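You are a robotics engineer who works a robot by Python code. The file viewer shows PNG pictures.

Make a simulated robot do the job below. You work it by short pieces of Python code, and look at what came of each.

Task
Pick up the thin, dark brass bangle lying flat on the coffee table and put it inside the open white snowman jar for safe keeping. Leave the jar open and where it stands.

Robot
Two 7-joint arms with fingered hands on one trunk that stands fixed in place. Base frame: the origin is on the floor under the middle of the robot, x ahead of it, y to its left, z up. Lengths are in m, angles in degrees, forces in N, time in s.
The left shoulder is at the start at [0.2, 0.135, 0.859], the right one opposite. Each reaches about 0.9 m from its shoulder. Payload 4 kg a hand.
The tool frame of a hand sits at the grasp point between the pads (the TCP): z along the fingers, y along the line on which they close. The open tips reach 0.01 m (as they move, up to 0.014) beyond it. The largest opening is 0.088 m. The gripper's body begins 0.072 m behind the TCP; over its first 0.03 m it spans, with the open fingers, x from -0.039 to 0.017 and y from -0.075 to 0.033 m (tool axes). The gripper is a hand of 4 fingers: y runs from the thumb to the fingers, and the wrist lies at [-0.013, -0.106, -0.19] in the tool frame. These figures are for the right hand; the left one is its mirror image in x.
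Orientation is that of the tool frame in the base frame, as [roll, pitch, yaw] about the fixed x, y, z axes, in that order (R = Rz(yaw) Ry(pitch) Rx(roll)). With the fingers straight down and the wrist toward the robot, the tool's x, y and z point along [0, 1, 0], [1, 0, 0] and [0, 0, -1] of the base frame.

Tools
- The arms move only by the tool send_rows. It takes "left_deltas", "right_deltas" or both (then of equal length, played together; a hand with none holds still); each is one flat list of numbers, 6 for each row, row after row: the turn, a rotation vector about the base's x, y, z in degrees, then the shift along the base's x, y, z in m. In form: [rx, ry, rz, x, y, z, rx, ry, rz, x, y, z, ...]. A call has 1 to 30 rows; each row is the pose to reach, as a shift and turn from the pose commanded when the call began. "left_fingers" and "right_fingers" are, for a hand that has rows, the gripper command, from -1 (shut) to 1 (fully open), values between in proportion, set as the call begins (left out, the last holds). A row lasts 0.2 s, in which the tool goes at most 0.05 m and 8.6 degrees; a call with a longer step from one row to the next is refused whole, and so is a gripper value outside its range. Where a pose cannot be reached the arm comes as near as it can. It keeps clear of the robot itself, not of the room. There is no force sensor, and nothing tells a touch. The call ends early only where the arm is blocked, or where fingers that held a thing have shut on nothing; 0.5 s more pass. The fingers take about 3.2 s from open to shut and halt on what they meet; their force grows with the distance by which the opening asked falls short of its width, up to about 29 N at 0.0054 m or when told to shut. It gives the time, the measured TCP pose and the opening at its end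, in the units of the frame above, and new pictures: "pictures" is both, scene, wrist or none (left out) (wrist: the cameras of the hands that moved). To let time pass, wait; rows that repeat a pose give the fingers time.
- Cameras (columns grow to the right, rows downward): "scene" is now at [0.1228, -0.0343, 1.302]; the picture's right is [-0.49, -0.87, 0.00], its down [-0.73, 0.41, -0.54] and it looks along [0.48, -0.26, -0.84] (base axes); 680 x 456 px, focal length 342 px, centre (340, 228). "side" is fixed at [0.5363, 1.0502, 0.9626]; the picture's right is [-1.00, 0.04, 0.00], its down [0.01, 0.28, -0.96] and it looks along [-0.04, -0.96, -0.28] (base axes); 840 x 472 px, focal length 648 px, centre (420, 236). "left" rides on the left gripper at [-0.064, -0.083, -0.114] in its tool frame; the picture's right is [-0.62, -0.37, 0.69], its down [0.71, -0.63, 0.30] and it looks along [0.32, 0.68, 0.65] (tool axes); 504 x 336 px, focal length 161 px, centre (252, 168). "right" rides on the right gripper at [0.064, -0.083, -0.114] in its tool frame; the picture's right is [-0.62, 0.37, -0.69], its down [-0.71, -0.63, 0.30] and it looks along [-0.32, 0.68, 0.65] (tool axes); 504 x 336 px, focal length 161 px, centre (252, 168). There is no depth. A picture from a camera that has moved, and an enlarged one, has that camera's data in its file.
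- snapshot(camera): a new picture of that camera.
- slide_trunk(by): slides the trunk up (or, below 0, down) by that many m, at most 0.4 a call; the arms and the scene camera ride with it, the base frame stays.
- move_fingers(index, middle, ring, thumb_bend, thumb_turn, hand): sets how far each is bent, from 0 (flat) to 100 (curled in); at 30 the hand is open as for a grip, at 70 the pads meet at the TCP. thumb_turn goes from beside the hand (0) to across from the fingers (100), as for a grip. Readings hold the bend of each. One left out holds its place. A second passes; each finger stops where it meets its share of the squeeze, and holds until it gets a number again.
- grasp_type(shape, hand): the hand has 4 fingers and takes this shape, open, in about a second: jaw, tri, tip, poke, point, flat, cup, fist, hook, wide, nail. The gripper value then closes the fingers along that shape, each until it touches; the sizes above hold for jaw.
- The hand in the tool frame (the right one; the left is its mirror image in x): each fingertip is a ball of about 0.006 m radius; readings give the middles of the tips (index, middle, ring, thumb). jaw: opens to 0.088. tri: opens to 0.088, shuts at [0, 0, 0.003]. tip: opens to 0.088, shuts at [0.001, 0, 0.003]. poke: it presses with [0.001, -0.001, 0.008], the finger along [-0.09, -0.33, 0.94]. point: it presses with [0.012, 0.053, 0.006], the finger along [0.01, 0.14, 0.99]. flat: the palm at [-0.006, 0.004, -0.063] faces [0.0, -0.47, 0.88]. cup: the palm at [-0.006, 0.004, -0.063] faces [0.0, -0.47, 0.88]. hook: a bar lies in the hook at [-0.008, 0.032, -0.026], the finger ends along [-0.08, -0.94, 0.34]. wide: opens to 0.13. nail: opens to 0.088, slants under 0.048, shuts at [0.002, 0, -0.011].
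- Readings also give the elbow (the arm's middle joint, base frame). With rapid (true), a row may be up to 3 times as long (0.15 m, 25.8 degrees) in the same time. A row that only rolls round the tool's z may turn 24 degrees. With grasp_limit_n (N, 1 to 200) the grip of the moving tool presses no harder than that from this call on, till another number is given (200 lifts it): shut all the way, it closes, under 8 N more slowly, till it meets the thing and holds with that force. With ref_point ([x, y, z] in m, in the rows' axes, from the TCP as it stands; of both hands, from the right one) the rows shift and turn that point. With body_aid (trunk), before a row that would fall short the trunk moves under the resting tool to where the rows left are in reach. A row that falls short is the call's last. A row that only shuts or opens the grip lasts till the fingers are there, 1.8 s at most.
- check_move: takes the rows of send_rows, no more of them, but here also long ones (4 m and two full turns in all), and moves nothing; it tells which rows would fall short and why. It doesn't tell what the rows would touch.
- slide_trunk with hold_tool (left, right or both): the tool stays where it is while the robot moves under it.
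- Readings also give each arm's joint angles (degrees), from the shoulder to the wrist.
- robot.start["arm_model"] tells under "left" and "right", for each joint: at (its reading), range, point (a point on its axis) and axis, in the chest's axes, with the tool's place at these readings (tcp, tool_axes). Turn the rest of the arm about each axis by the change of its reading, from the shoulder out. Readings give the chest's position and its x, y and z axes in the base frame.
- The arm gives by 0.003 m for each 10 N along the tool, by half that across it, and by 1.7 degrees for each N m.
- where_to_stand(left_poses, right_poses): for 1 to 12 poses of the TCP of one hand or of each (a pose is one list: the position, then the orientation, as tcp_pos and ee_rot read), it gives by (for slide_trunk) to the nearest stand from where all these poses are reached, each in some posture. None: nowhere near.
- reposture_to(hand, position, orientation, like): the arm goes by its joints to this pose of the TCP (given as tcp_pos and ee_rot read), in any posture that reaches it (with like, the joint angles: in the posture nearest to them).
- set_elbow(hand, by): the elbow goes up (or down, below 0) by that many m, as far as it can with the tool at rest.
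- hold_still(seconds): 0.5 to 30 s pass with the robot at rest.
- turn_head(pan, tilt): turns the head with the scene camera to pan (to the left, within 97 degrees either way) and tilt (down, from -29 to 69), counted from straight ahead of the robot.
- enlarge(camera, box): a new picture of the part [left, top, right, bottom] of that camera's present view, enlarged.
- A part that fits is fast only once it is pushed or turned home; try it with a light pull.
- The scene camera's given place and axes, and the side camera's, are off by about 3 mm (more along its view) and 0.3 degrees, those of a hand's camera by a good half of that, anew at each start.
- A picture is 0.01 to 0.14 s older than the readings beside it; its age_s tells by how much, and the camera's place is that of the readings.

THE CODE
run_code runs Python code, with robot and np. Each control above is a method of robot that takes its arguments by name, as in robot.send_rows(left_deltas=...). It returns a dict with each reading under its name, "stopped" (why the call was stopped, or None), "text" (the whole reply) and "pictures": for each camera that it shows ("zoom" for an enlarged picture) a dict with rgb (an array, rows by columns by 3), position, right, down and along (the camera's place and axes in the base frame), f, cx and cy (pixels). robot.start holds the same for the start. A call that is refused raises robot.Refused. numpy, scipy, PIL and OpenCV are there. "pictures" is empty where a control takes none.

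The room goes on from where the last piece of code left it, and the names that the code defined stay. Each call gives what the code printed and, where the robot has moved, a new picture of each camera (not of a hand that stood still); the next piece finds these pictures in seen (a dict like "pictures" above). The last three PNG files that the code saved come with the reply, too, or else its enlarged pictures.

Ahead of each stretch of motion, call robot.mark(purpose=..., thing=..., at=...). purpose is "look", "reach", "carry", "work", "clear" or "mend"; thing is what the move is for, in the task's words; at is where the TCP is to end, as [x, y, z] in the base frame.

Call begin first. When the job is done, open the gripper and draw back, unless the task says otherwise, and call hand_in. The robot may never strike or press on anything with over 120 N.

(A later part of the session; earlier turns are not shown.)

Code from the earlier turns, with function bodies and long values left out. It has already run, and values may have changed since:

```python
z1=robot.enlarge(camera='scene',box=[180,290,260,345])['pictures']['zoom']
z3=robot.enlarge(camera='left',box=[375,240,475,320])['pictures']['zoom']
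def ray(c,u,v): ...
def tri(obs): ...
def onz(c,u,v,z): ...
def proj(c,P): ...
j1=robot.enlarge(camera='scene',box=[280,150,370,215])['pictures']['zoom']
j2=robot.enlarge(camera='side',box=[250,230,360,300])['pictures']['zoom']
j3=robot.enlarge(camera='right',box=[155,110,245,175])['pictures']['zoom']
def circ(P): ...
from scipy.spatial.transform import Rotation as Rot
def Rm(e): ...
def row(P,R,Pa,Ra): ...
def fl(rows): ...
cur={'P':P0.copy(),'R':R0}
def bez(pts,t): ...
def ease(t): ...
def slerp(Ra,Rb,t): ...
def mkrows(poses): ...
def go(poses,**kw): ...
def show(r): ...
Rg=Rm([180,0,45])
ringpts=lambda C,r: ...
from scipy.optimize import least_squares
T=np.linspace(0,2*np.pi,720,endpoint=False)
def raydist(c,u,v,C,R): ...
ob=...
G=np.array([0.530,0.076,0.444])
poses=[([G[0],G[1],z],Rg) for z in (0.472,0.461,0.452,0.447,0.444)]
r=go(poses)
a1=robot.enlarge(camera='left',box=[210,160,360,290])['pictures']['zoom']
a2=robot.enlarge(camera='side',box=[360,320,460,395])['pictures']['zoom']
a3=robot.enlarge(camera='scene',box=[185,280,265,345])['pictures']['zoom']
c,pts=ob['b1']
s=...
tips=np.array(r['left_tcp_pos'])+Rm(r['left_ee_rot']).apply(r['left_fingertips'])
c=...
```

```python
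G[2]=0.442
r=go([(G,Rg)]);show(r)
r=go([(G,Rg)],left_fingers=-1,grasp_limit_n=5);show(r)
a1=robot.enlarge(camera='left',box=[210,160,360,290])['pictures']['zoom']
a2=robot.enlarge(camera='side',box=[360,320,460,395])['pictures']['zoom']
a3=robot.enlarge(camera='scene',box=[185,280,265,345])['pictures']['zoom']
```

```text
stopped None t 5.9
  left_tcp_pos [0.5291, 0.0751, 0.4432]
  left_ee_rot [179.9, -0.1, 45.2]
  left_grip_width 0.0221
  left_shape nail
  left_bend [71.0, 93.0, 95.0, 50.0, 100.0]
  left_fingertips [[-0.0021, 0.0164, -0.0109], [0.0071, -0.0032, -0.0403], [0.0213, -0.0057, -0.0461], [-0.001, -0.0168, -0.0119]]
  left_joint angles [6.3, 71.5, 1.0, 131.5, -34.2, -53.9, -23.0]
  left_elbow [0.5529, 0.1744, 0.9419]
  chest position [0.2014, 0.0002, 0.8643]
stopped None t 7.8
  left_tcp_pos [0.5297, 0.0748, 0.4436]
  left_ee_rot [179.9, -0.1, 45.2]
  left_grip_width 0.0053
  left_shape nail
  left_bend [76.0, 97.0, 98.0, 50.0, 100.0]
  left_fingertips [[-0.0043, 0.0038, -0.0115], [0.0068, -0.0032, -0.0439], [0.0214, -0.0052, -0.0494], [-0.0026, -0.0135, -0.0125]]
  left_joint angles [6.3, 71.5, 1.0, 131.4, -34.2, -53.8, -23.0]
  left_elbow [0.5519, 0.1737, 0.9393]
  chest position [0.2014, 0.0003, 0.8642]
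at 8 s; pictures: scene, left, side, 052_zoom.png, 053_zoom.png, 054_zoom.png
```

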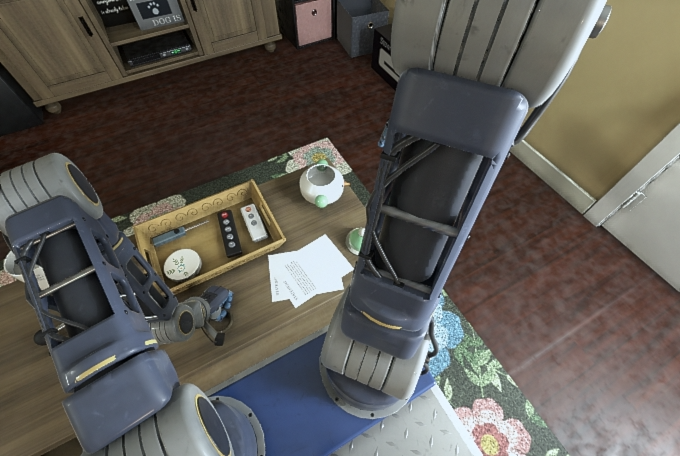

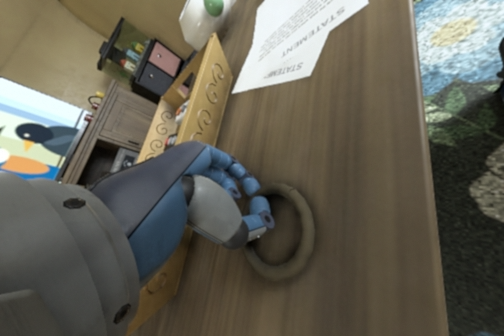

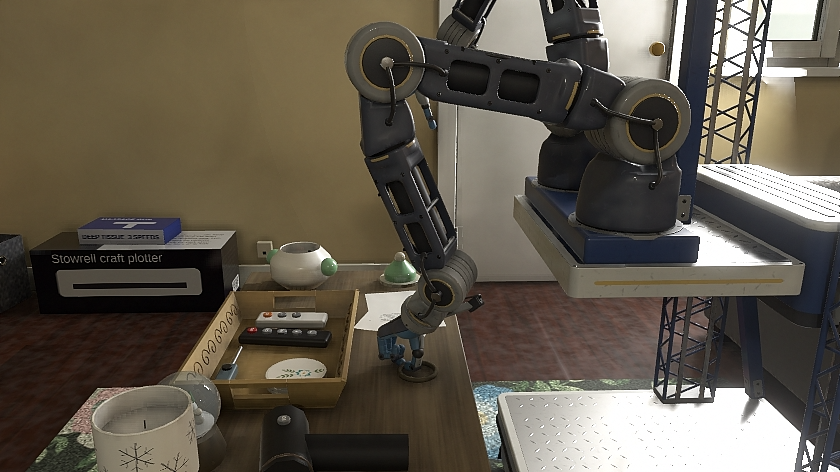

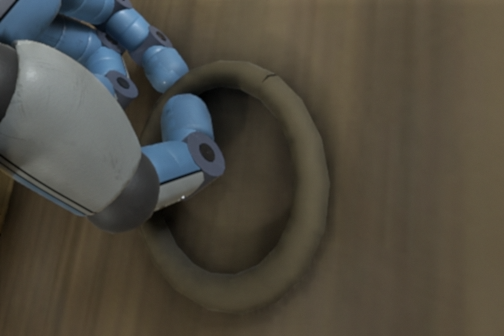

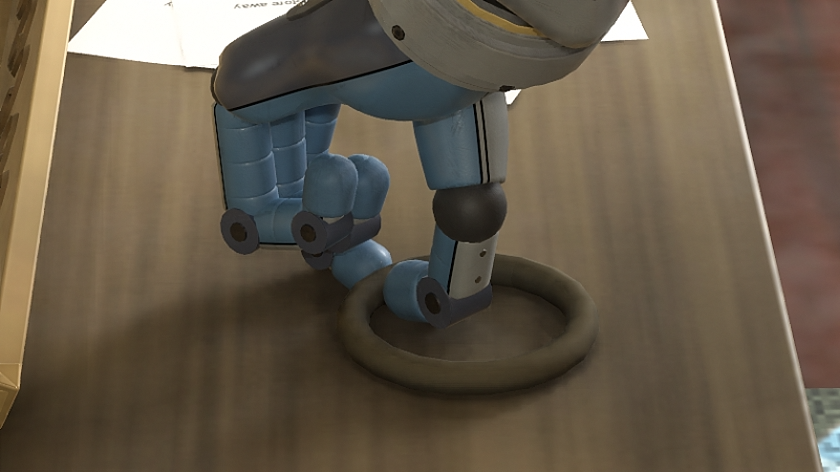

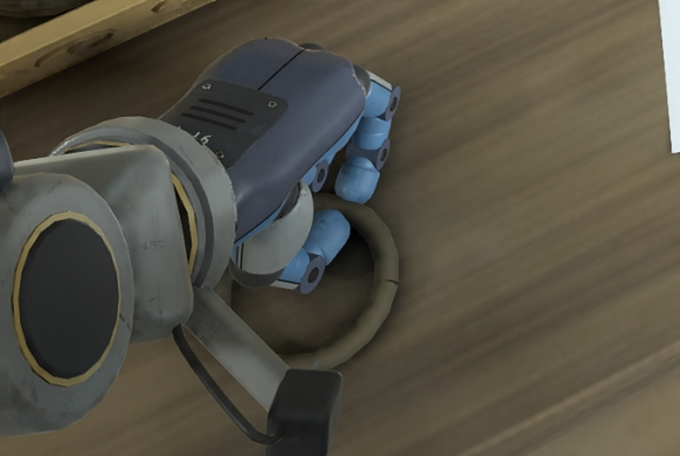

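```python
robot.mark(purpose='carry',thing='brass bangle',at=[0.755,-0.326,0.52])
poses=[([G[0],G[1],z],Rg) for z in (0.445,0.450,0.457,0.465,0.473,0.481,0.489,0.497,0.505)]
r=go(poses);show(r)
a1=robot.enlarge(camera='left',box=[210,160,360,290])['pictures']['zoom']
a2=robot.enlarge(camera='side',box=[350,290,470,390])['pictures']['zoom']
a3=robot.enlarge(camera='scene',box=[175,270,265,345])['pictures']['zoom']
```

```text
stopped None t 10.4
  left_tcp_pos [0.5287, 0.0743, 0.5039]
  left_ee_rot [-179.9, -0.2, 45.1]
  left_grip_width 0.0015
  left_shape nail
  left_bend [76.0, 100.0, 100.0, 50.0, 100.0]
  left_fingertips [[-0.0034, 0.004, -0.01], [0.0063, -0.0014, -0.0479], [0.0209, -0.0048, -0.0542], [-0.0013, -0.0127, -0.0106]]
  left_joint angles [6.9, 60.6, 1.8, 138.6, -35.3, -50.2, -20.9]
  left_elbow [0.5311, 0.1754, 1.0041]
  chest position [0.2015, 0.0003, 0.8641]
at 10 s; pictures: scene, left, side, 057_zoom.png, 058_zoom.png, 059_zoom.png
```

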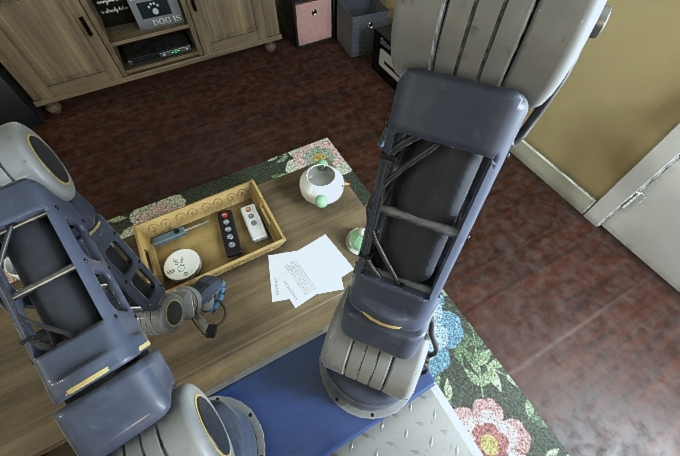

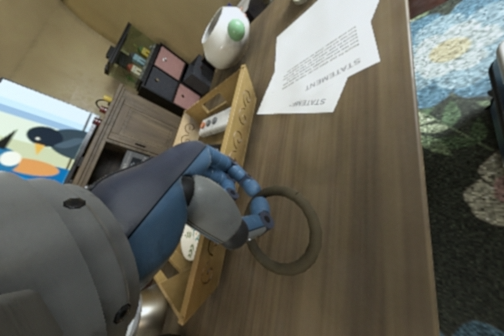

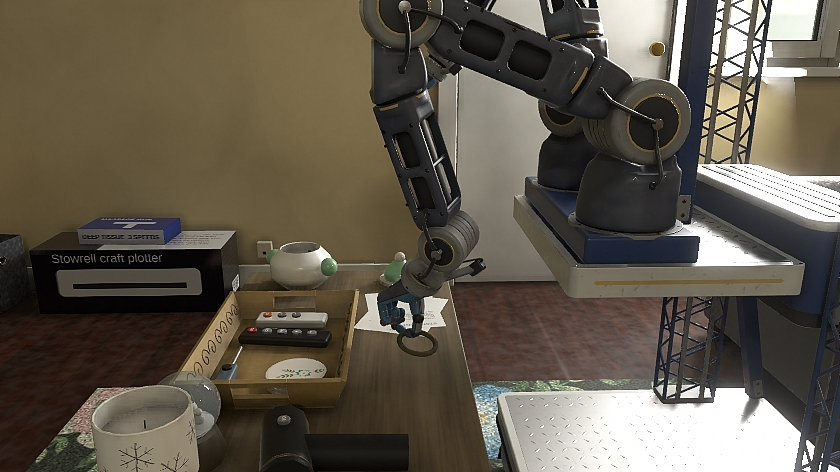

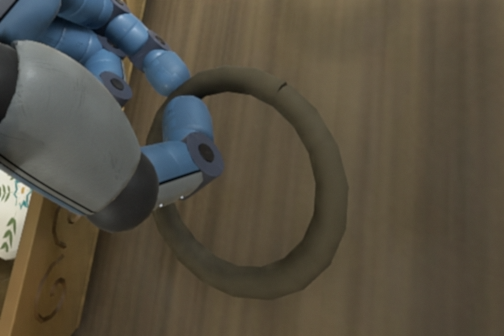

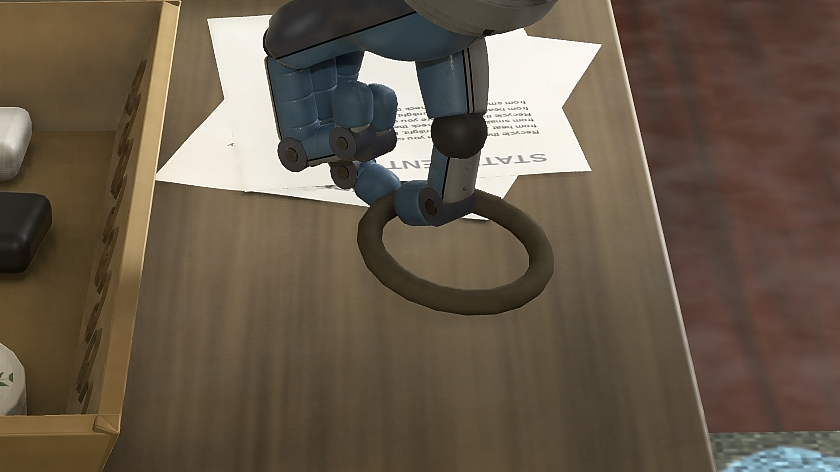

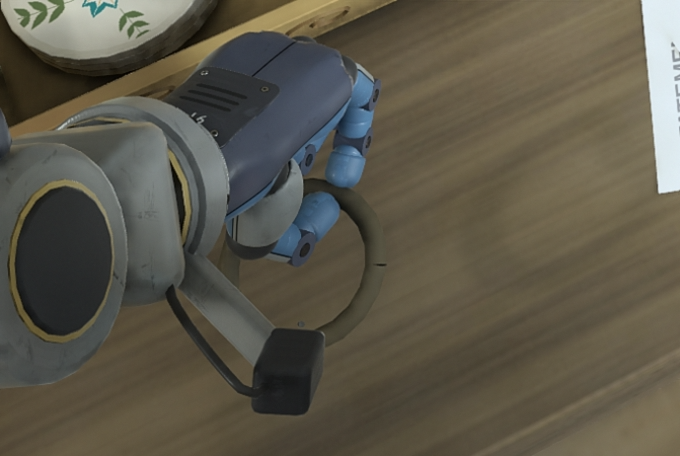

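```python
def ringP(C,n,R=0.0298,T=T):
    n=np.array(n)/np.linalg.norm(n);a=np.cross(n,[0.3,0.9,0.1]);a/=np.linalg.norm(a);b=np.cross(n,a)
    return np.array(C)+R*(np.outer(np.cos(T),a)+np.outer(np.sin(T),b))
def rd(c,u,v,Q):
    p,d=ray(c,u,v);Q=Q-p
    return np.min(np.linalg.norm(Q-np.outer(Q@d,d),axis=1))
def shift(c,du,dv):
    c=dict(c);c['cx']=c['cx']+du*c['f'];c['cy']=c['cy']+dv*c['f'];return c
sideC=lambda c:shift(c,0.0024,0.0024)
sceneC=lambda c:shift(c,-0.001,-0.003)
def fitring(obs,C0,n0):
    def f(x):
        Q=ringP(x[:3],Rot.from_rotvec(x[3:]).apply(n0))
        return [rd(c,u,v,Q)-0.0041 for c,pts in obs for u,v in pts]+[1e-3*np.dot(x[3:],n0)]
    s=least_squares(f,list(C0)+[0,0,0],x_scale=[.01]*3+[.3]*3,diff_step=None)
    return s.x[:3],Rot.from_rotvec(s.x[3:]).apply(n0),np.std(s.fun)
obs=[(a1,[(190,76),(230,67),(270,74),(305,98),(335,145),(348,200),(335,255),(303,288),(262,299),(220,290),(180,260),(158,225),(235,92),(270,106),(300,140),(315,190),(305,235),(275,262),(245,266),(210,250),(185,222),(150,130)]),
(sideC(a2),[(357,235),(370,272),(410,300),(470,315),(520,307),(553,265),(540,228),(500,198),(383,235),(400,265),(440,284),(480,289),(515,281),(529,260),(515,237),(490,218)]),
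(sceneC(a3),[(310,177),(365,200),(384,245),(380,290),(355,326),(340,205),(360,235),(363,275),(345,310),(222,275)])]
Pm=np.array(r['left_tcp_pos']);Rmm=Rm(r['left_ee_rot'])
C,n,e=fitring(obs,Pm+Rmm.apply([0,-0.032,0.002]),Rmm.apply([0,-0.34,-0.94]))
Ct=Rmm.inv().apply(C-Pm);nt=Rmm.inv().apply(n)
print(C,n,e,'tool',Ct,nt,np.degrees(np.arccos(abs(nt[2]))))
Q=ringP(Ct,nt);mid=(np.array(r['left_fingertips'][0])+np.array(r['left_fingertips'][3]))/2
print('band at pinch',Q[np.argmin(np.linalg.norm(Q-mid,axis=1))],'mid',mid)
tool=lambda o:(Rmm.inv().apply(tri(o)[0]-Pm),tri(o)[1])
s2,s3=sideC(a2),sceneC(a3)
print('thumb IP -x face',tool([(a1,206,153),(s3,306,249)]))
print('thumb MCP',tool([(a1,120,190),(s2,460,133),(s3,257,231)]))
print('index DIP -x face',tool([(a1,157,40),(s3,369,143)]))
print('middle DIP -x face',tool([(a1,117,84),(s3,310,159)]))
def onx(c,u,v,x):
    p,d=ray(c,u,v);p=Rmm.inv().apply(p-Pm);d=Rmm.inv().apply(d);return p+d*(x-p[0])/d[0]
print('ring PIP',onx(s2,292,154,0.032),'ring DIP',onx(s2,342,143,0.029),'index DIP',onx(s2,343,174,0.002),'thumb IP',onx(s2,431,207,0.008),'ring MCP',onx(s2,283,55,0.028),'index PIP',onx(s3,376,92,-0.014),'thumb base',onx(s2,452,50,0.0))
print(Rmm.inv().apply(tri([(s2,352,98),(a1,35,133)])[0]-Pm))
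a4=robot.enlarge(camera='left',box=[210,160,360,290]);print(a4['text'])
a5=robot.enlarge(camera='left',box=[185,0,275,80])['pictures']['zoom']
```

```text
[0.5049 0.0974 0.5047] [-0.1871  0.2044  0.9604] 0.00046934518442999344 tool [-0.0004 -0.0332 -0.0007] [ 0.016  -0.2785 -0.9599] 16.282528430215926
band at pinch [-0.0024 -0.0046 -0.009 ] mid [-0.0023 -0.0043 -0.0103]
thumb IP -x face (array([-0.0065, -0.0308, -0.0184]), [0.0003, 0.0003])
thumb MCP (array([ 0.0023, -0.0372, -0.0451]), [0.0012, 0.0013, 0.0015])
index DIP -x face (array([-0.0092,  0.0159, -0.0166]), [0.0007, 0.0007])
middle DIP -x face (array([ 0.0013, -0.0016, -0.0345]), [0.0002, 0.0002])
ring PIP [ 0.032   0.0118 -0.0316] ring DIP [ 0.029  -0.0093 -0.0409] index DIP [ 0.002   0.0176 -0.0126] thumb IP [ 0.008  -0.0305 -0.0171] ring MCP [ 0.028   0.0196 -0.0644] index PIP [-0.014   0.0288 -0.0411] thumb base [ 0.     -0.0328 -0.0723]
[ 0.0215 -0.0075 -0.0535]
2.58 times; it has an f, cx and cy of its own
at 10 s; pictures: 061_zoom.png, 062_zoom.png
```

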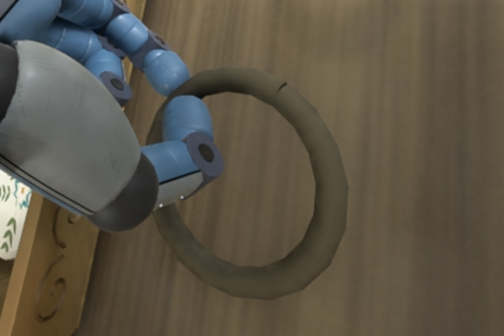

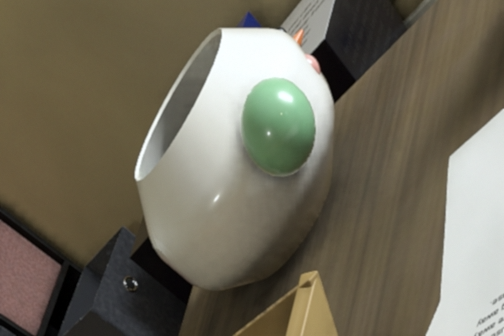

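```python
from scipy.optimize import minimize
def chain(pts):
    o=[]
    for a,b in zip(pts[:-1],pts[1:]):
        for t in np.linspace(0,1,8): o.append(np.array(a)*(1-t)+np.array(b)*t)
    return o
H=np.array(chain([(-0.0013,-0.0127,-0.0106,.007),(0.0005,-0.0307,-0.0178,.0085),(0.002,-0.037,-0.045,.009),(0,-0.031,-0.075,.012)])
 +chain([(-0.0013,-0.017,-0.011,.007),(0.0,-0.036,-0.013,.0085),(0.002,-0.039,-0.043,.009)])
 +chain([(-0.0034,0.004,-0.01,.006),(-0.0035,0.0165,-0.016,.0075),(-0.008,0.028,-0.037,.008),(-0.008,0.027,-0.068,.008)])
 +chain([(-0.002,0.014,-0.011,.006),(-0.003,0.027,-0.016,.0075),(-0.007,0.037,-0.037,.008),(-0.008,0.027,-0.068,.008)])
 +chain([(0.0063,-0.0014,-0.048,.006),(0.007,-0.0016,-0.0345,.0075),(0.009,0.024,-0.027,.008),(0.009,0.03,-0.065,.008)])
 +chain([(0.021,-0.005,-0.054,.006),(0.023,-0.009,-0.038,.0075),(0.026,0.016,-0.0316,.008),(0.028,0.024,-0.064,.009)])
 +chain([(0.028,0.024,-0.068,.011),(0.025,-0.04,-0.088,.014),(0.013,-0.055,-0.112,.036),(-0.064,-0.083,-0.114,.02)]))
prof=np.array([(0.041,0.535),(0.056,0.517),(0.065,0.497),(0.065,0.479),(0.056,0.466),(0.032,0.453),(0,0.453)])
profO=np.array([(0.041,0.535),(0.045,0.535),(0.061,0.517),(0.07,0.497)])
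PP=np.array(chain([tuple(p) for p in prof])+chain([tuple(p) for p in profO]))
from scipy.spatial import cKDTree
PP=np.vstack([np.linspace(a,b,40) for pr in (prof,profO) for a,b in zip(pr[:-1],pr[1:])]);KD=cKDTree(PP)
ears=np.array([[-0.063,0.033,0.502],[0.063,-0.033,0.502]])
def clr(X,rad):
    d=KD.query(np.c_[np.hypot(X[:,0],X[:,1]),X[:,2]])[0]-rad
    for e_ in ears: d=np.minimum(d,np.linalg.norm(X-e_,axis=1)-0.02-rad)
    return d
Qt=ringP(Ct,nt,T=T[::12])
def cl(p,R): return clr(p+R.apply(H[:,:3]),H[:,3]).min(),clr(p+R.apply(Qt),0.0042).min()
for roll in (190,180,170,160,150,140):
    R=Rm([roll,0,45]);x=-R.apply(Ct)[:2]
    print('roll',roll)
    for z in (0.56,0.55,0.54,0.53,0.52,0.51,0.50,0.49):
        s=minimize(lambda x:-min(cl(np.r_[x,z],R)),x,method='Nelder-Mead',options=dict(xatol=1e-4,fatol=1e-5,initial_simplex=[x,x+[.002,0],x+[0,.002]]));x=s.x
        p=np.r_[x,z]
        print('  ',p,np.round(cl(p,R),4),'ring c',p+R.apply(Ct),'low',round((p+R.apply(Qt))[:,2].min()-0.004,4))
```

```text
roll 190
   [ 0.0302 -0.0321  0.56  ] [0.0285 0.0285] ring c [ 0.007  -0.0094  0.5664] low 0.5592
   [ 0.0307 -0.0327  0.55  ] [0.0188 0.0188] ring c [ 0.0074 -0.01    0.5564] low 0.5492
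   [ 0.0307 -0.0327  0.54  ] [0.0093 0.0093] ring c [ 0.0074 -0.01    0.5464] low 0.5392
   [ 0.03   -0.0318  0.53  ] [0.0002 0.0002] ring c [ 0.0067 -0.0091  0.5364] low 0.5292
   [ 0.0331 -0.0341  0.52  ] [-0.0036 -0.0036] ring c [ 0.0099 -0.0114  0.5264] low 0.5192
   [ 0.0331 -0.034   0.51  ] [-0.0056  0.0029] ring c [ 0.0099 -0.0112  0.5164] low 0.5092
   [ 0.0348 -0.0346  0.5   ] [-0.0061  0.0028] ring c [ 0.0116 -0.0119  0.5064] low 0.4992
   [ 0.0428 -0.0395  0.49  ] [-0.0072 -0.0072] ring c [ 0.0195 -0.0167  0.4964] low 0.4892
roll 180
   [ 0.0314 -0.0318  0.56  ] [0.0292 0.022 ] ring c [ 0.0077 -0.0087  0.5607] low 0.5484
   [ 0.0293 -0.0294  0.55  ] [0.019 0.014] ring c [ 0.0056 -0.0063  0.5507] low 0.5384
   [ 0.0258 -0.0255  0.54  ] [0.009  0.0081] ring c [ 0.0021 -0.0023  0.5407] low 0.5284
   [ 0.0137 -0.0123  0.53  ] [0.002 0.002] ring c [-0.01    0.0109  0.5307] low 0.5184
   [ 0.0175 -0.0158  0.52  ] [-0.0062  0.011 ] ring c [-0.0062  0.0074  0.5207] low 0.5084
   [ 0.0162 -0.0186  0.51  ] [-0.0066  0.0095] ring c [-0.0075  0.0046  0.5107] low 0.4984
   [ 0.0162 -0.0177  0.5   ] [-0.0073  0.0102] ring c [-0.0075  0.0055  0.5007] low 0.4884
   [ 0.0222 -0.019   0.49  ] [-0.0072  0.0193] ring c [-0.0015  0.0042  0.4907] low 0.4784
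roll 170
   [ 0.031  -0.0309  0.56  ] [0.0282 0.0159] ring c [ 0.0075 -0.0081  0.5549] low 0.5378
   [ 0.0281 -0.0279  0.55  ] [0.0195 0.0097] ring c [ 0.0047 -0.005   0.5449] low 0.5278
   [ 0.0234 -0.0229  0.54  ] [0.0106 0.007 ] ring c [-0.      0.      0.5349] low 0.5178
   [ 0.013  -0.0102  0.53  ] [0.0068 0.0069] ring c [-0.0105  0.0127  0.5249] low 0.5078
   [ 0.0119 -0.0025  0.52  ] [0.0012 0.0013] ring c [-0.0115  0.0204  0.5149] low 0.4978
   [ 0.0077 -0.0058  0.51  ] [-0.0016 -0.0001] ring c [-0.0158  0.0171  0.5049] low 0.4878
   [ 0.0081 -0.0054  0.5   ] [-0.0045  0.0049] ring c [-0.0154  0.0175  0.4949] low 0.4778
   [ 0.008  -0.0037  0.49  ] [-0.0047  0.0029] ring c [-0.0154  0.0192  0.4849] low 0.4678
roll 160
   [ 0.0284 -0.0281  0.56  ] [0.0278 0.0112] ring c [ 0.0059 -0.0062  0.5493] low 0.5277
   [ 0.0246 -0.0242  0.55  ] [0.0205 0.0075] ring c [ 0.0022 -0.0023  0.5393] low 0.5177
   [ 0.0199 -0.0192  0.54  ] [0.0143 0.0077] ring c [-0.0026  0.0027  0.5293] low 0.5077
   [ 0.0141 -0.0135  0.53  ] [0.0092 0.0109] ring c [-0.0084  0.0084  0.5193] low 0.4977
   [ 0.013  -0.0112  0.52  ] [0.0024 0.0099] ring c [-0.0095  0.0107  0.5093] low 0.4877
   [ 0.0127 -0.0105  0.51  ] [-0.0028  0.0131] ring c [-0.0098  0.0114  0.4993] low 0.4777
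   [ 0.0127 -0.01    0.5   ] [-0.0036  0.0087] ring c [-0.0098  0.012   0.4893] low 0.4677
   [ 0.0138 -0.01    0.49  ] [-0.0055  0.0003] ring c [-0.0087  0.012   0.4793] low 0.4577
roll 150
   [ 0.0245 -0.0241  0.56  ] [0.0291 0.0085] ring c [ 0.0037 -0.0038  0.544 ] low 0.5186
   [ 0.0201 -0.0195  0.55  ] [0.0216 0.007 ] ring c [-0.0007  0.0007  0.534 ] low 0.5086
   [ 0.0171 -0.0164  0.54  ] [0.0121 0.0092] ring c [-0.0037  0.0039  0.524 ] low 0.4986
   [ 0.0191 -0.018   0.53  ] [0.0081 0.0128] ring c [-0.0017  0.0023  0.514 ] low 0.4886
   [ 0.0186 -0.0166  0.52  ] [0.0018 0.0187] ring c [-0.0022  0.0037  0.504 ] low 0.4786
   [ 0.0167 -0.0144  0.51  ] [-0.0032  0.015 ] ring c [-0.0042  0.0058  0.494 ] low 0.4686
   [ 0.0188 -0.0153  0.5   ] [-0.0055  0.0054] ring c [-0.002  0.005  0.484] low 0.4586
   [ 0.0218 -0.0192  0.49  ] [-0.0068 -0.004 ] ring c [0.001  0.0011 0.474 ] low 0.4486
roll 140
   [ 0.0199 -0.0194  0.56  ] [0.0227 0.0074] ring c [ 0.0014 -0.0014  0.5392] low 0.5105
   [ 0.0168 -0.0161  0.55  ] [0.0123 0.0075] ring c [-0.0018  0.0019  0.5292] low 0.5005
   [ 0.0208 -0.0204  0.54  ] [0.0089 0.0089] ring c [ 0.0022 -0.0024  0.5192] low 0.4905
   [ 0.0237 -0.0221  0.53  ] [0.0069 0.0107] ring c [ 0.0051 -0.0041  0.5092] low 0.4805
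   [ 0.0222 -0.0215  0.52  ] [0.0007 0.0173] ring c [ 0.0036 -0.0035  0.4992] low 0.4705
   [ 0.0223 -0.021   0.51  ] [-0.0049  0.0073] ring c [ 0.0038 -0.003   0.4892] low 0.4605
   [ 0.0272 -0.0268  0.5   ] [-0.0068 -0.0027] ring c [ 0.0086 -0.0088  0.4792] low 0.4505
   [ 0.0298 -0.0149  0.49  ] [-0.0077 -0.004 ] ring c [0.0113 0.0031 0.4692] low 0.4405
at 10 s; pictures: none, as the robot has not moved
```

```python
rimobs=[(sceneC(j1),[(215,180),(224,146),(250,120),(310,105),(370,117),(402,145),(411,175),(402,208),(372,238),(310,252),(255,240),(225,215)]),
(sideC(j2),[(259,127),(300,97),(400,85),(480,92),(520,112),(490,142),(380,158),(290,150)]),
(j3,[(204,110),(216,77),(250,67),(300,87),(333,130),(337,170),(305,203),(255,192),(215,152)])]
def fitrim(obs):
    s=least_squares(lambda x:[np.linalg.norm(onz(c,u,v,x[2])[:2]-x[:2])-x[3] for c,pts in obs for u,v in pts],[0.746,-0.317,0.535,0.041])
    return s.x,np.std(s.fun)
x,e=fitrim(rimobs);print(x,e)
Jc=x[:3]
Rj=Rm([150,0,45])
hov=np.array([Jc[0]+0.021,Jc[1]-0.0205,0.592])
A=cur['P'].copy()
N=22;poses=[]
for i in range(1,N+1):
    t=ease(i/N)
    P=bez([A,[0.545,0.05,0.62],[hov[0]-0.03,hov[1]+0.05,0.655],hov],t)
    poses.append((P,slerp(Rg,Rj,ease(np.clip((t-0.25)/0.75,0,1)))))
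for P,R in poses:
    w=P+R.apply([0.013,-0.106,-0.19]);print(P,round(np.linalg.norm(w-[0.2,0.135,0.859]),3),round((P+R.apply(Qt))[:,2].min()-0.004,3))
c=robot.check_move(left_deltas=mkrows(poses));print(c['text'])
if c['text'].startswith('every row'):
    robot.mark(purpose='carry',thing='brass bangle',at=[float(Jc[0]+0.019),float(Jc[1]-0.018),0.529])
    r=go(poses);show(r)
    a1=robot.enlarge(camera='left',box=[190,140,390,320])['pictures']['zoom']
    a2=robot.enlarge(camera='side',box=[240,190,380,300])['pictures']['zoom']
    a3=robot.enlarge(camera='right',box=[155,100,265,180])['pictures']['zoom']
```

```text
[ 0.7459 -0.3174  0.5365  0.0414] 0.0016914561781268178
[0.5302 0.0756 0.5067] 0.311 0.495
[0.5311 0.074  0.5119] 0.309 0.5
[0.5331 0.0706 0.5201] 0.307 0.508
[0.5367 0.0642 0.5309] 0.304 0.519
[0.5428 0.0536 0.5435] 0.304 0.532
[0.5518 0.0378 0.5573] 0.307 0.546
[0.5642 0.016  0.5714] 0.316 0.56
[ 0.58   -0.0118  0.5849] 0.331 0.573
[ 0.5989 -0.0449  0.5971] 0.35 0.584
[ 0.6202 -0.0822  0.6074] 0.373 0.591
[ 0.6428 -0.1219  0.6152] 0.399 0.596
[ 0.6657 -0.162   0.6204] 0.425 0.596
[ 0.6876 -0.2004  0.6228] 0.452 0.594
[ 0.7076 -0.2352  0.6226] 0.478 0.59
[ 0.7247 -0.2651  0.6201] 0.503 0.584
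[ 0.7386 -0.2893  0.616 ] 0.524 0.578
[ 0.7493 -0.3077  0.6107] 0.542 0.571
[ 0.7569 -0.3208  0.6052] 0.555 0.564
[ 0.7619 -0.3294  0.5999] 0.565 0.559
[ 0.7649 -0.3345  0.5957] 0.571 0.554
[ 0.7664 -0.3371  0.593 ] 0.574 0.552
[ 0.7669 -0.3379  0.592 ] 0.576 0.551
every row is in reach
left fingertips at the last pose, as now bent (base frame): [[0.762, -0.34, 0.603], [0.752, -0.316, 0.632], [0.758, -0.302, 0.636], [0.752, -0.328, 0.595]]
stopped None t 15.7
  left_tcp_pos [0.7662, -0.3388, 0.5925]
  left_ee_rot [150.0, 0.0, 44.8]
  left_grip_width 0.0014
  left_shape nail
  left_bend [76.0, 100.0, 100.0, 50.0, 100.0]
  left_fingertips [[-0.0034, 0.004, -0.01], [0.0063, -0.0014, -0.0479], [0.0209, -0.0048, -0.0542], [-0.0013, -0.0127, -0.0106]]
  left_joint angles [-28.5, 70.7, 13.8, 77.9, -10.3, -33.3, -8.2]
  left_elbow [0.5046, -0.0389, 0.9425]
  chest position [0.2016, -0.0001, 0.8644]
at 16 s; pictures: scene, left, side, 065_zoom.png, 066_zoom.png, 067_zoom.png
```

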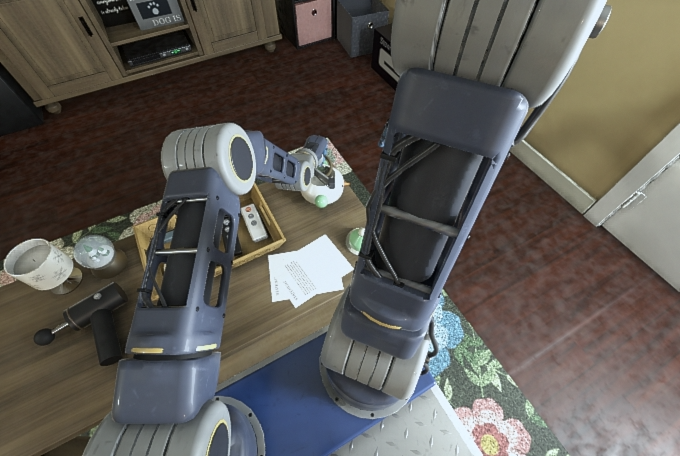

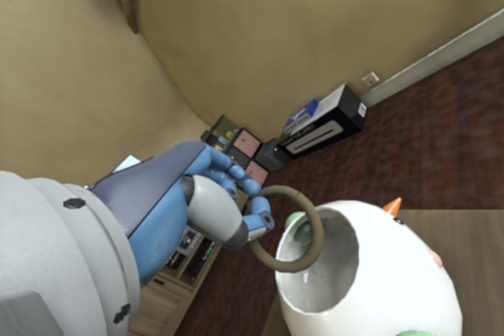

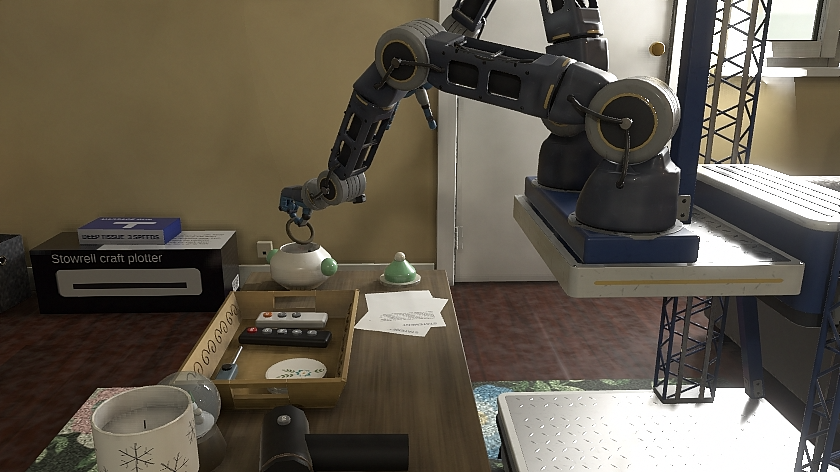

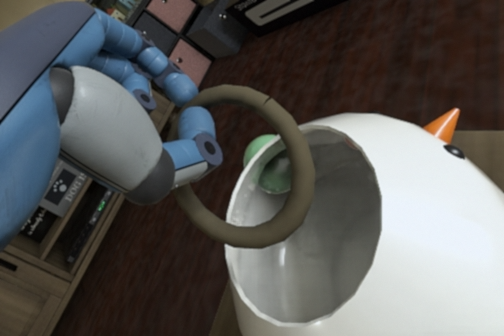

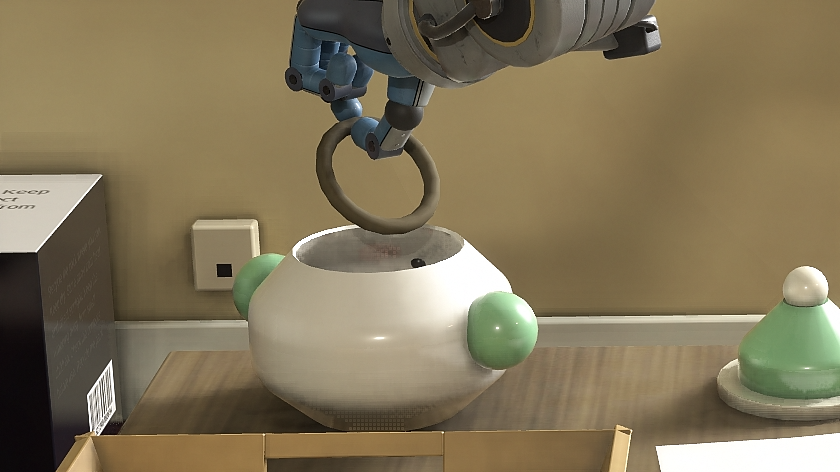

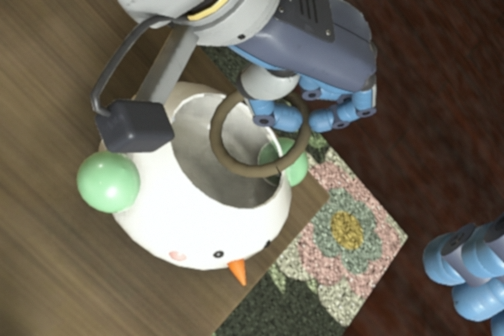

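```python
Pm=np.array(r['left_tcp_pos']);Rmm=Rm(r['left_ee_rot'])
wr=(a1,[(229,215),(228,255),(245,300),(275,322),(305,323),(335,312),(362,277),(381,230),(378,180),(355,140),(325,126),(255,160),(237,188)])
sr=(sideC(a2),[(296,252),(320,235),(350,230),(440,231),(463,243),(440,262),(380,272),(320,267)])
print('wrist only',[ (z,)+circ([onz(a1,u,v,z) for u,v in wr[1]])[:2] for z in (0.533,0.536,0.539)])
print(fitrim([wr,rimobs[2]]),fitrim([wr,rimobs[0]]),fitrim([wr,sr]),fitrim([wr,sr,rimobs[0],rimobs[2]]))
obs=[(a1,[(205,89),(235,84),(270,96),(300,128),(315,175),(303,222),(275,243),(245,249),(210,237),(185,212),(230,100),(265,115),(288,150),(290,195),(270,220),(245,227),(215,215)]),
(sideC(a2),[(316,165),(330,205),(360,228),(395,234),(428,220),(440,185),(425,150),(335,125),(331,165),(350,200),(392,220),(422,200),(420,165)]),
(a3,[(209,135),(222,165),(255,178),(290,165),(310,135),(222,103),(221,135),(235,160),(260,165),(290,150)])]
C,n,e=fitring(obs,Pm+Rmm.apply(Ct),Rmm.apply(nt))
print(C,n,e,'tool',Rmm.inv().apply(C-Pm),Rmm.inv().apply(n),'pred',Pm+Rmm.apply(Ct))
```

```text
wrist only [(0.533, array([ 0.752 , -0.3198]), np.float64(0.0881511016973081)), (0.536, array([ 0.7488, -0.3191]), np.float64(0.08587721257353058)), (0.539, array([ 0.7456, -0.3184]), np.float64(0.08360332344979521))]
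(array([ 0.7428, -0.3179,  0.5418,  0.0406]), np.float64(0.0005490883205993633)) (array([ 0.7422, -0.3164,  0.5407,  0.0411]), np.float64(0.0017846946632401755)) (array([ 0.7476, -0.3184,  0.5364,  0.0419]), np.float64(0.0014885886851817676)) (array([ 0.7464, -0.3176,  0.5366,  0.0416]), np.float64(0.0018060225127842578))
[ 0.7459 -0.3206  0.575 ] [-0.5261  0.5527  0.6457] 0.0004844477761033803 tool [-0.0016 -0.0323  0.0016] [ 0.0161 -0.3379 -0.9406] pred [ 0.7454 -0.3185  0.5765]
at 16 s; pictures: none, as the robot has not moved
```

```python
A=cur['P'].copy();E=np.array([0.7655,-0.335,0.531])
N=9;poses=[(bez([A,[0.7668,-0.335,0.57],[0.766,-0.335,0.55],E],ease(i/N)),Rj) for i in range(1,N+1)]
r=go(poses);show(r)
a1=robot.enlarge(camera='left',box=[170,120,390,320])['pictures']['zoom']
a2=robot.enlarge(camera='side',box=[240,200,370,300])['pictures']['zoom']
a3=robot.enlarge(camera='right',box=[155,105,245,175])['pictures']['zoom']
```

```text
stopped None t 17.9
  left_tcp_pos [0.7631, -0.3356, 0.5292]
  left_ee_rot [150.0, 0.0, 44.8]
  left_grip_width 0.0014
  left_shape nail
  left_bend [76.0, 100.0, 100.0, 50.0, 100.0]
  left_fingertips [[-0.0034, 0.004, -0.01], [0.0063, -0.0014, -0.0479], [0.0209, -0.0048, -0.0542], [-0.0013, -0.0127, -0.0106]]
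  left_joint angles [-28.8, 78.8, 13.5, 72.7, -12.0, -36.2, -8.1]
  left_elbow [0.5118, -0.0435, 0.8932]
  chest position [0.2016, -0.0001, 0.8644]
at 18 s; pictures: scene, left, side, 070_zoom.png, 071_zoom.png, 072_zoom.png
```

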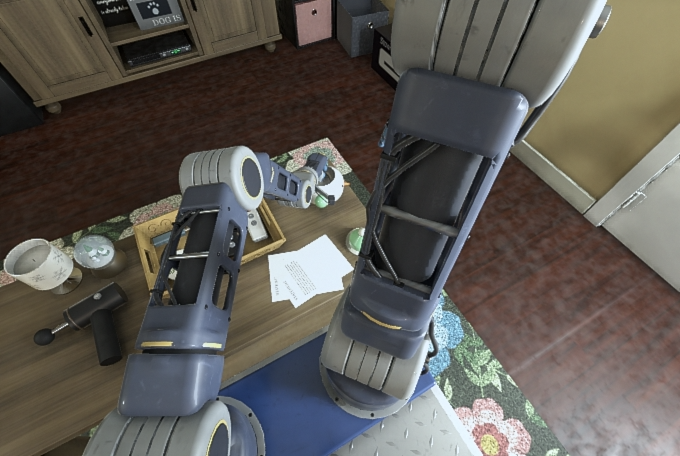

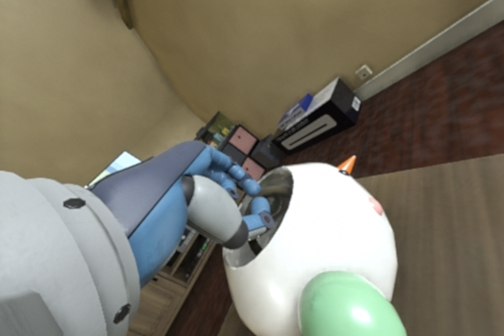

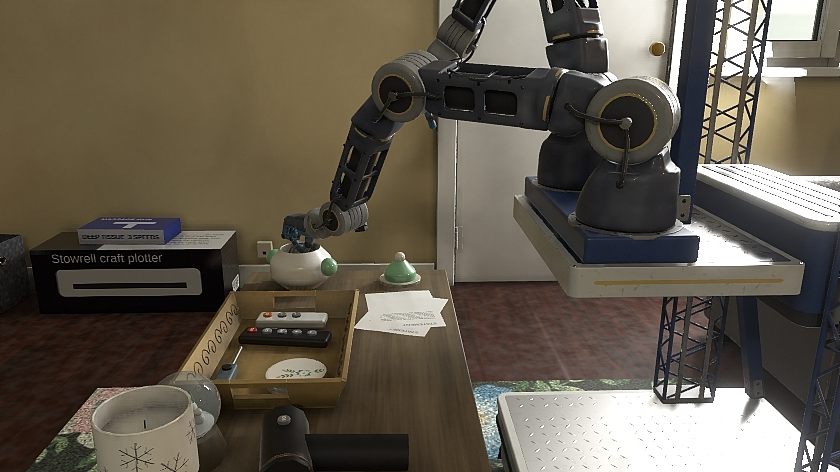

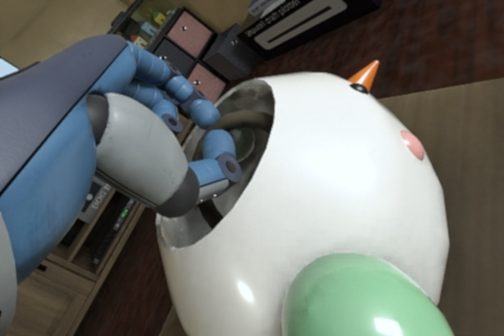

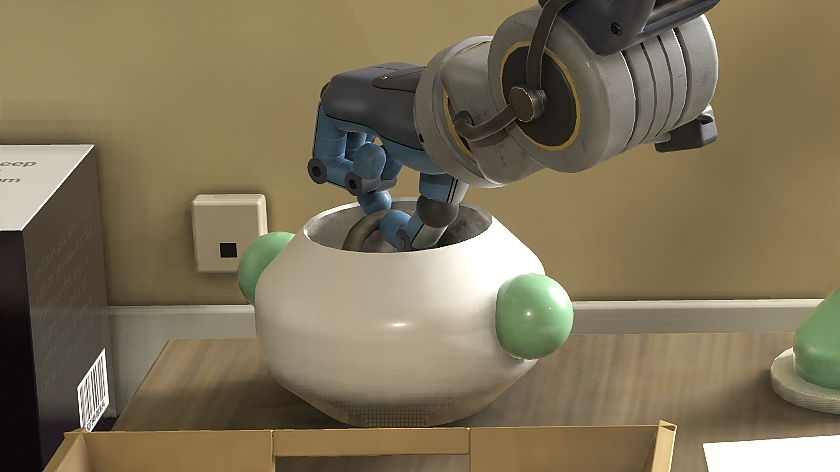

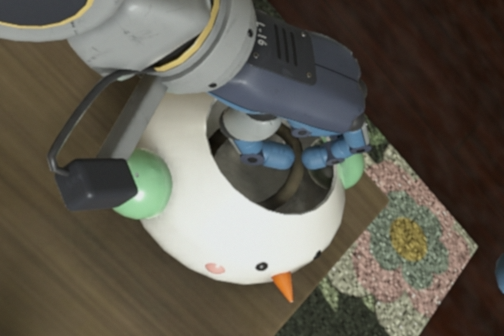

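```python
r=go([(E,Rj)]*4,left_fingers=-1,grasp_limit_n=1.5);show(r)
a1=robot.enlarge(camera='left',box=[200,140,320,280])['pictures']['zoom']
a2=robot.enlarge(camera='side',box=[240,200,370,300])['pictures']['zoom']
a3=robot.enlarge(camera='right',box=[155,105,245,175])['pictures']['zoom']
```

```text
stopped None t 19.0
  left_tcp_pos [0.7631, -0.3354, 0.5292]
  left_ee_rot [150.0, 0.0, 44.8]
  left_grip_width 0.0018
  left_shape nail
  left_bend [76.0, 96.0, 98.0, 50.0, 100.0]
  left_fingertips [[-0.0041, 0.0055, -0.0109], [0.0068, -0.0023, -0.0424], [0.0211, -0.0058, -0.0504], [-0.0013, -0.0127, -0.0106]]
  left_joint angles [-28.8, 78.8, 13.5, 72.7, -12.0, -36.2, -8.1]
  left_elbow [0.5118, -0.0435, 0.8932]
  chest position [0.2016, -0.0001, 0.8644]
at 19 s; pictures: scene, side, 075_zoom.png, 076_zoom.png, 077_zoom.png
```

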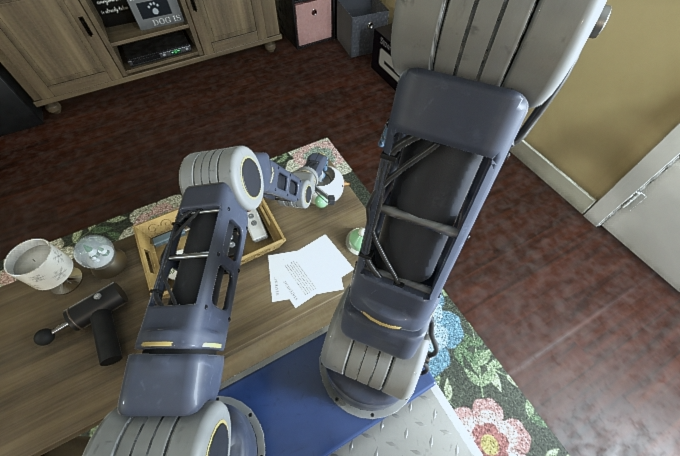

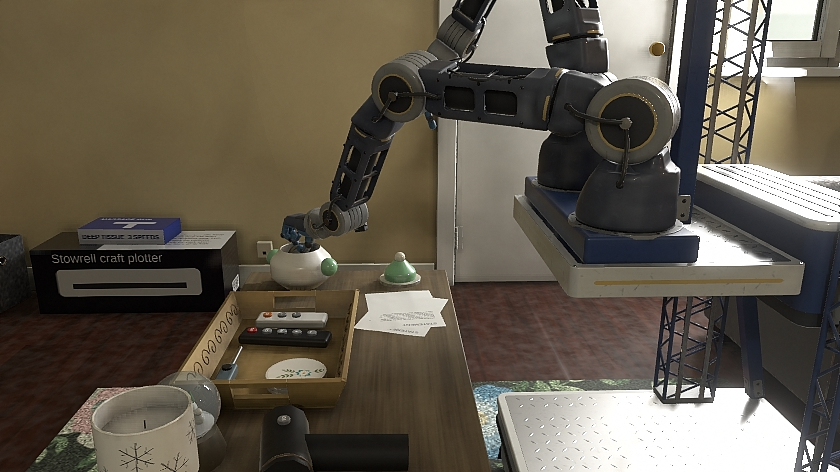

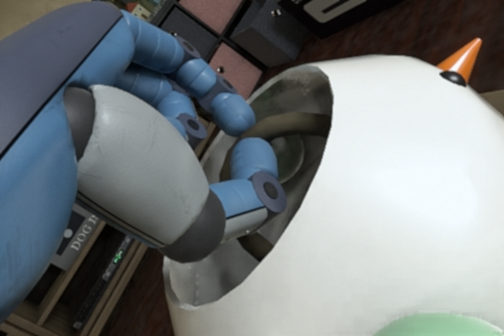

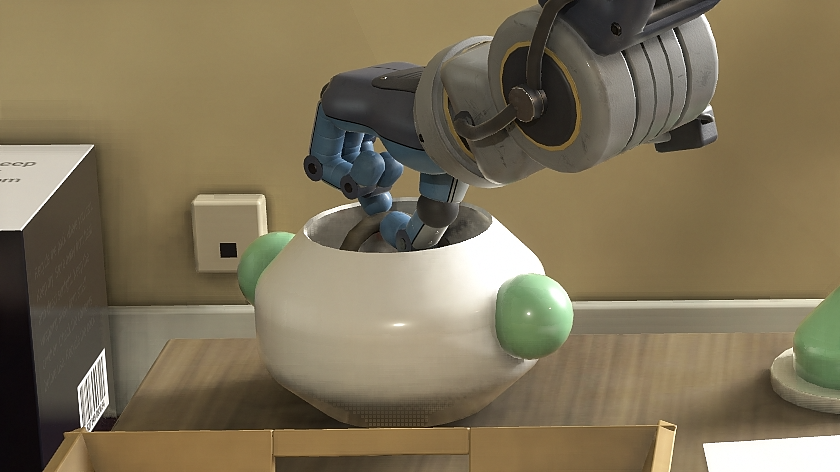

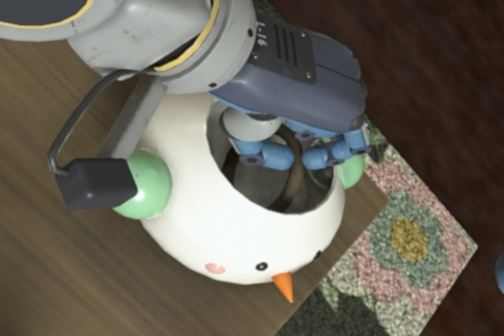

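```python
OUT=np.array([0.72,-0.24,0.69])
robot.mark(purpose='clear',thing='brass bangle',at=[float(a) for a in OUT])
r=go([(E,Rj)],left_fingers=-0.56);show(r)
a1=robot.enlarge(camera='left',box=[200,140,320,280])['pictures']['zoom']
a2=robot.enlarge(camera='side',box=[240,200,370,300])['pictures']['zoom']
a3=robot.enlarge(camera='right',box=[155,105,245,175])['pictures']['zoom']
```

```text
stopped None t 19.9
  left_tcp_pos [0.7631, -0.3355, 0.5293]
  left_ee_rot [150.0, 0.0, 44.8]
  left_grip_width 0.0186
  left_shape nail
  left_bend [71.0, 93.0, 95.0, 50.0, 100.0]
  left_fingertips [[-0.0021, 0.0151, -0.01], [0.0061, -0.0032, -0.039], [0.021, -0.0065, -0.0469], [-0.0011, -0.016, -0.012]]
  left_joint angles [-28.8, 78.8, 13.5, 72.7, -12.0, -36.2, -8.1]
  left_elbow [0.5118, -0.0435, 0.8932]
  chest position [0.2016, -0.0001, 0.8644]
at 20 s; pictures: scene, left, side, 080_zoom.png, 081_zoom.png, 082_zoom.png
```

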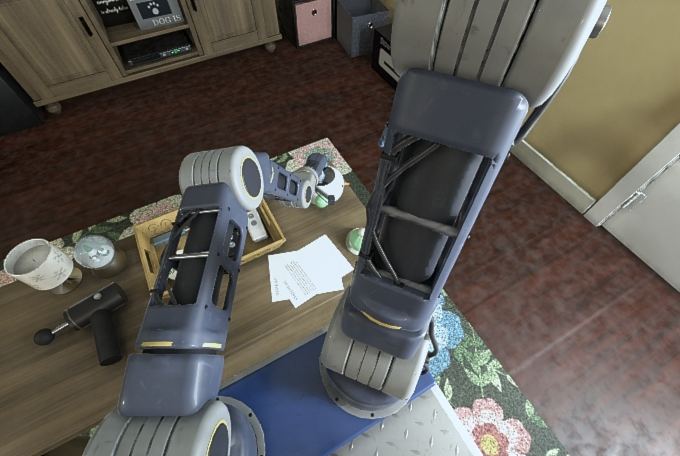

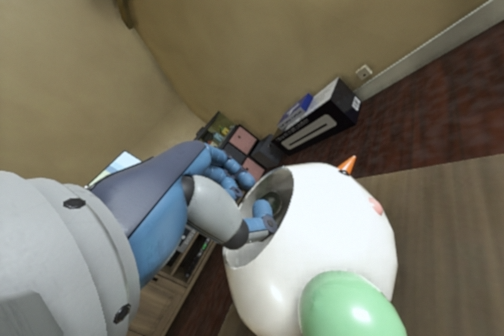

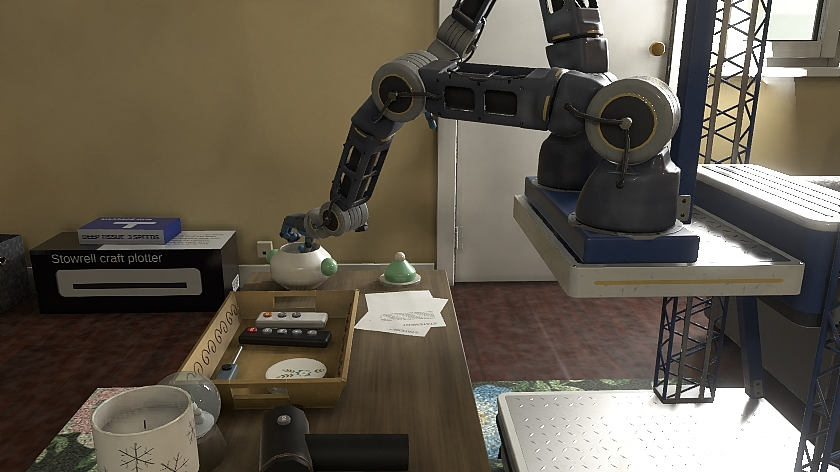

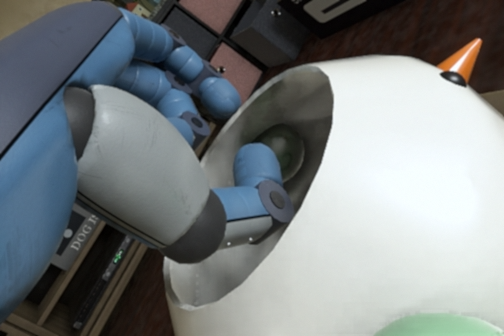

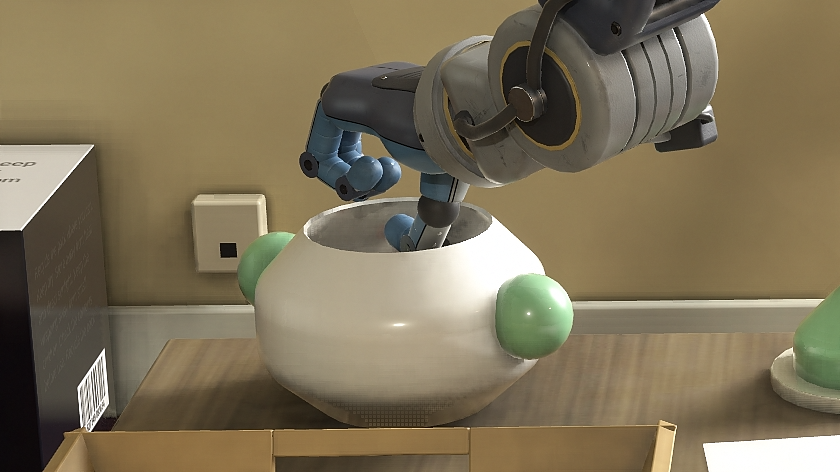

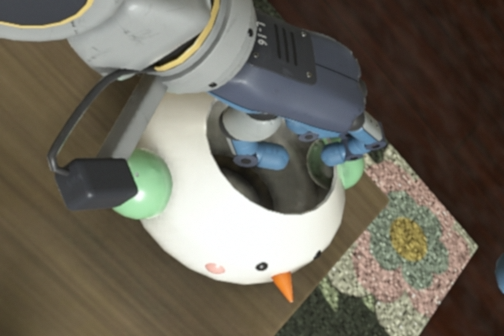

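```python
OUT=np.array([0.78,-0.332,0.70])
robot.mark(purpose='clear',thing='snowman jar',at=[float(a) for a in OUT])
p1=[([E[0]+dx,E[1],z],Rj) for dx,z in ((0.0005,0.538),(0.001,0.553),(0.002,0.573),(0.003,0.595))]
A=np.array(p1[-1][0]);N=7
p2=[(A+(OUT-A)*ease(i/N),slerp(Rj,Rg,ease(i/N))) for i in range(1,N+1)]
c=robot.check_move(left_deltas=mkrows(p1+p2));print(c['text'])
if c['text'].startswith('every row'):
    r=go(p1)
    r=go(p2,left_fingers=1,grasp_limit_n=200);show(r)
    s_=robot.snapshot(camera='left')['pictures']['left'];u,v=proj(s_,[Jc[0],Jc[1],0.51])
    a1=robot.enlarge(camera='left',box=[int(u-75),int(v-60),min(503,int(u+75)),min(335,int(v+60))])['pictures']['zoom']
    a2=robot.enlarge(camera='side',box=[250,230,360,300])['pictures']['zoom']
    a3=robot.enlarge(camera='right',box=[155,110,245,175])['pictures']['zoom']
```

```text
every row is in reach
left fingertips at the last pose, as now bent (base frame): [[0.787, -0.345, 0.71], [0.781, -0.326, 0.74], [0.789, -0.314, 0.747], [0.765, -0.323, 0.712]]
stopped None t 23.0
  left_tcp_pos [0.7783, -0.3332, 0.6993]
  left_ee_rot [179.8, 0.1, 44.8]
  left_grip_width 0.0802
  left_shape nail
  left_bend [32.0, 93.0, 95.0, 31.0, 97.0]
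  left_fingertips [[-0.0002, 0.049, 0.002], [0.0061, -0.0032, -0.039], [0.021, -0.0065, -0.0469], [0.0003, -0.0505, 0.0009]]
  left_joint angles [-32.1, 62.6, 11.1, 54.2, -6.8, 26.9, -6.1]
  left_elbow [0.4816, -0.0498, 0.9943]
  chest position [0.2015, -0.0001, 0.8644]
at 23 s; pictures: scene, left, side, 088_zoom.png, 089_zoom.png, 090_zoom.png
```

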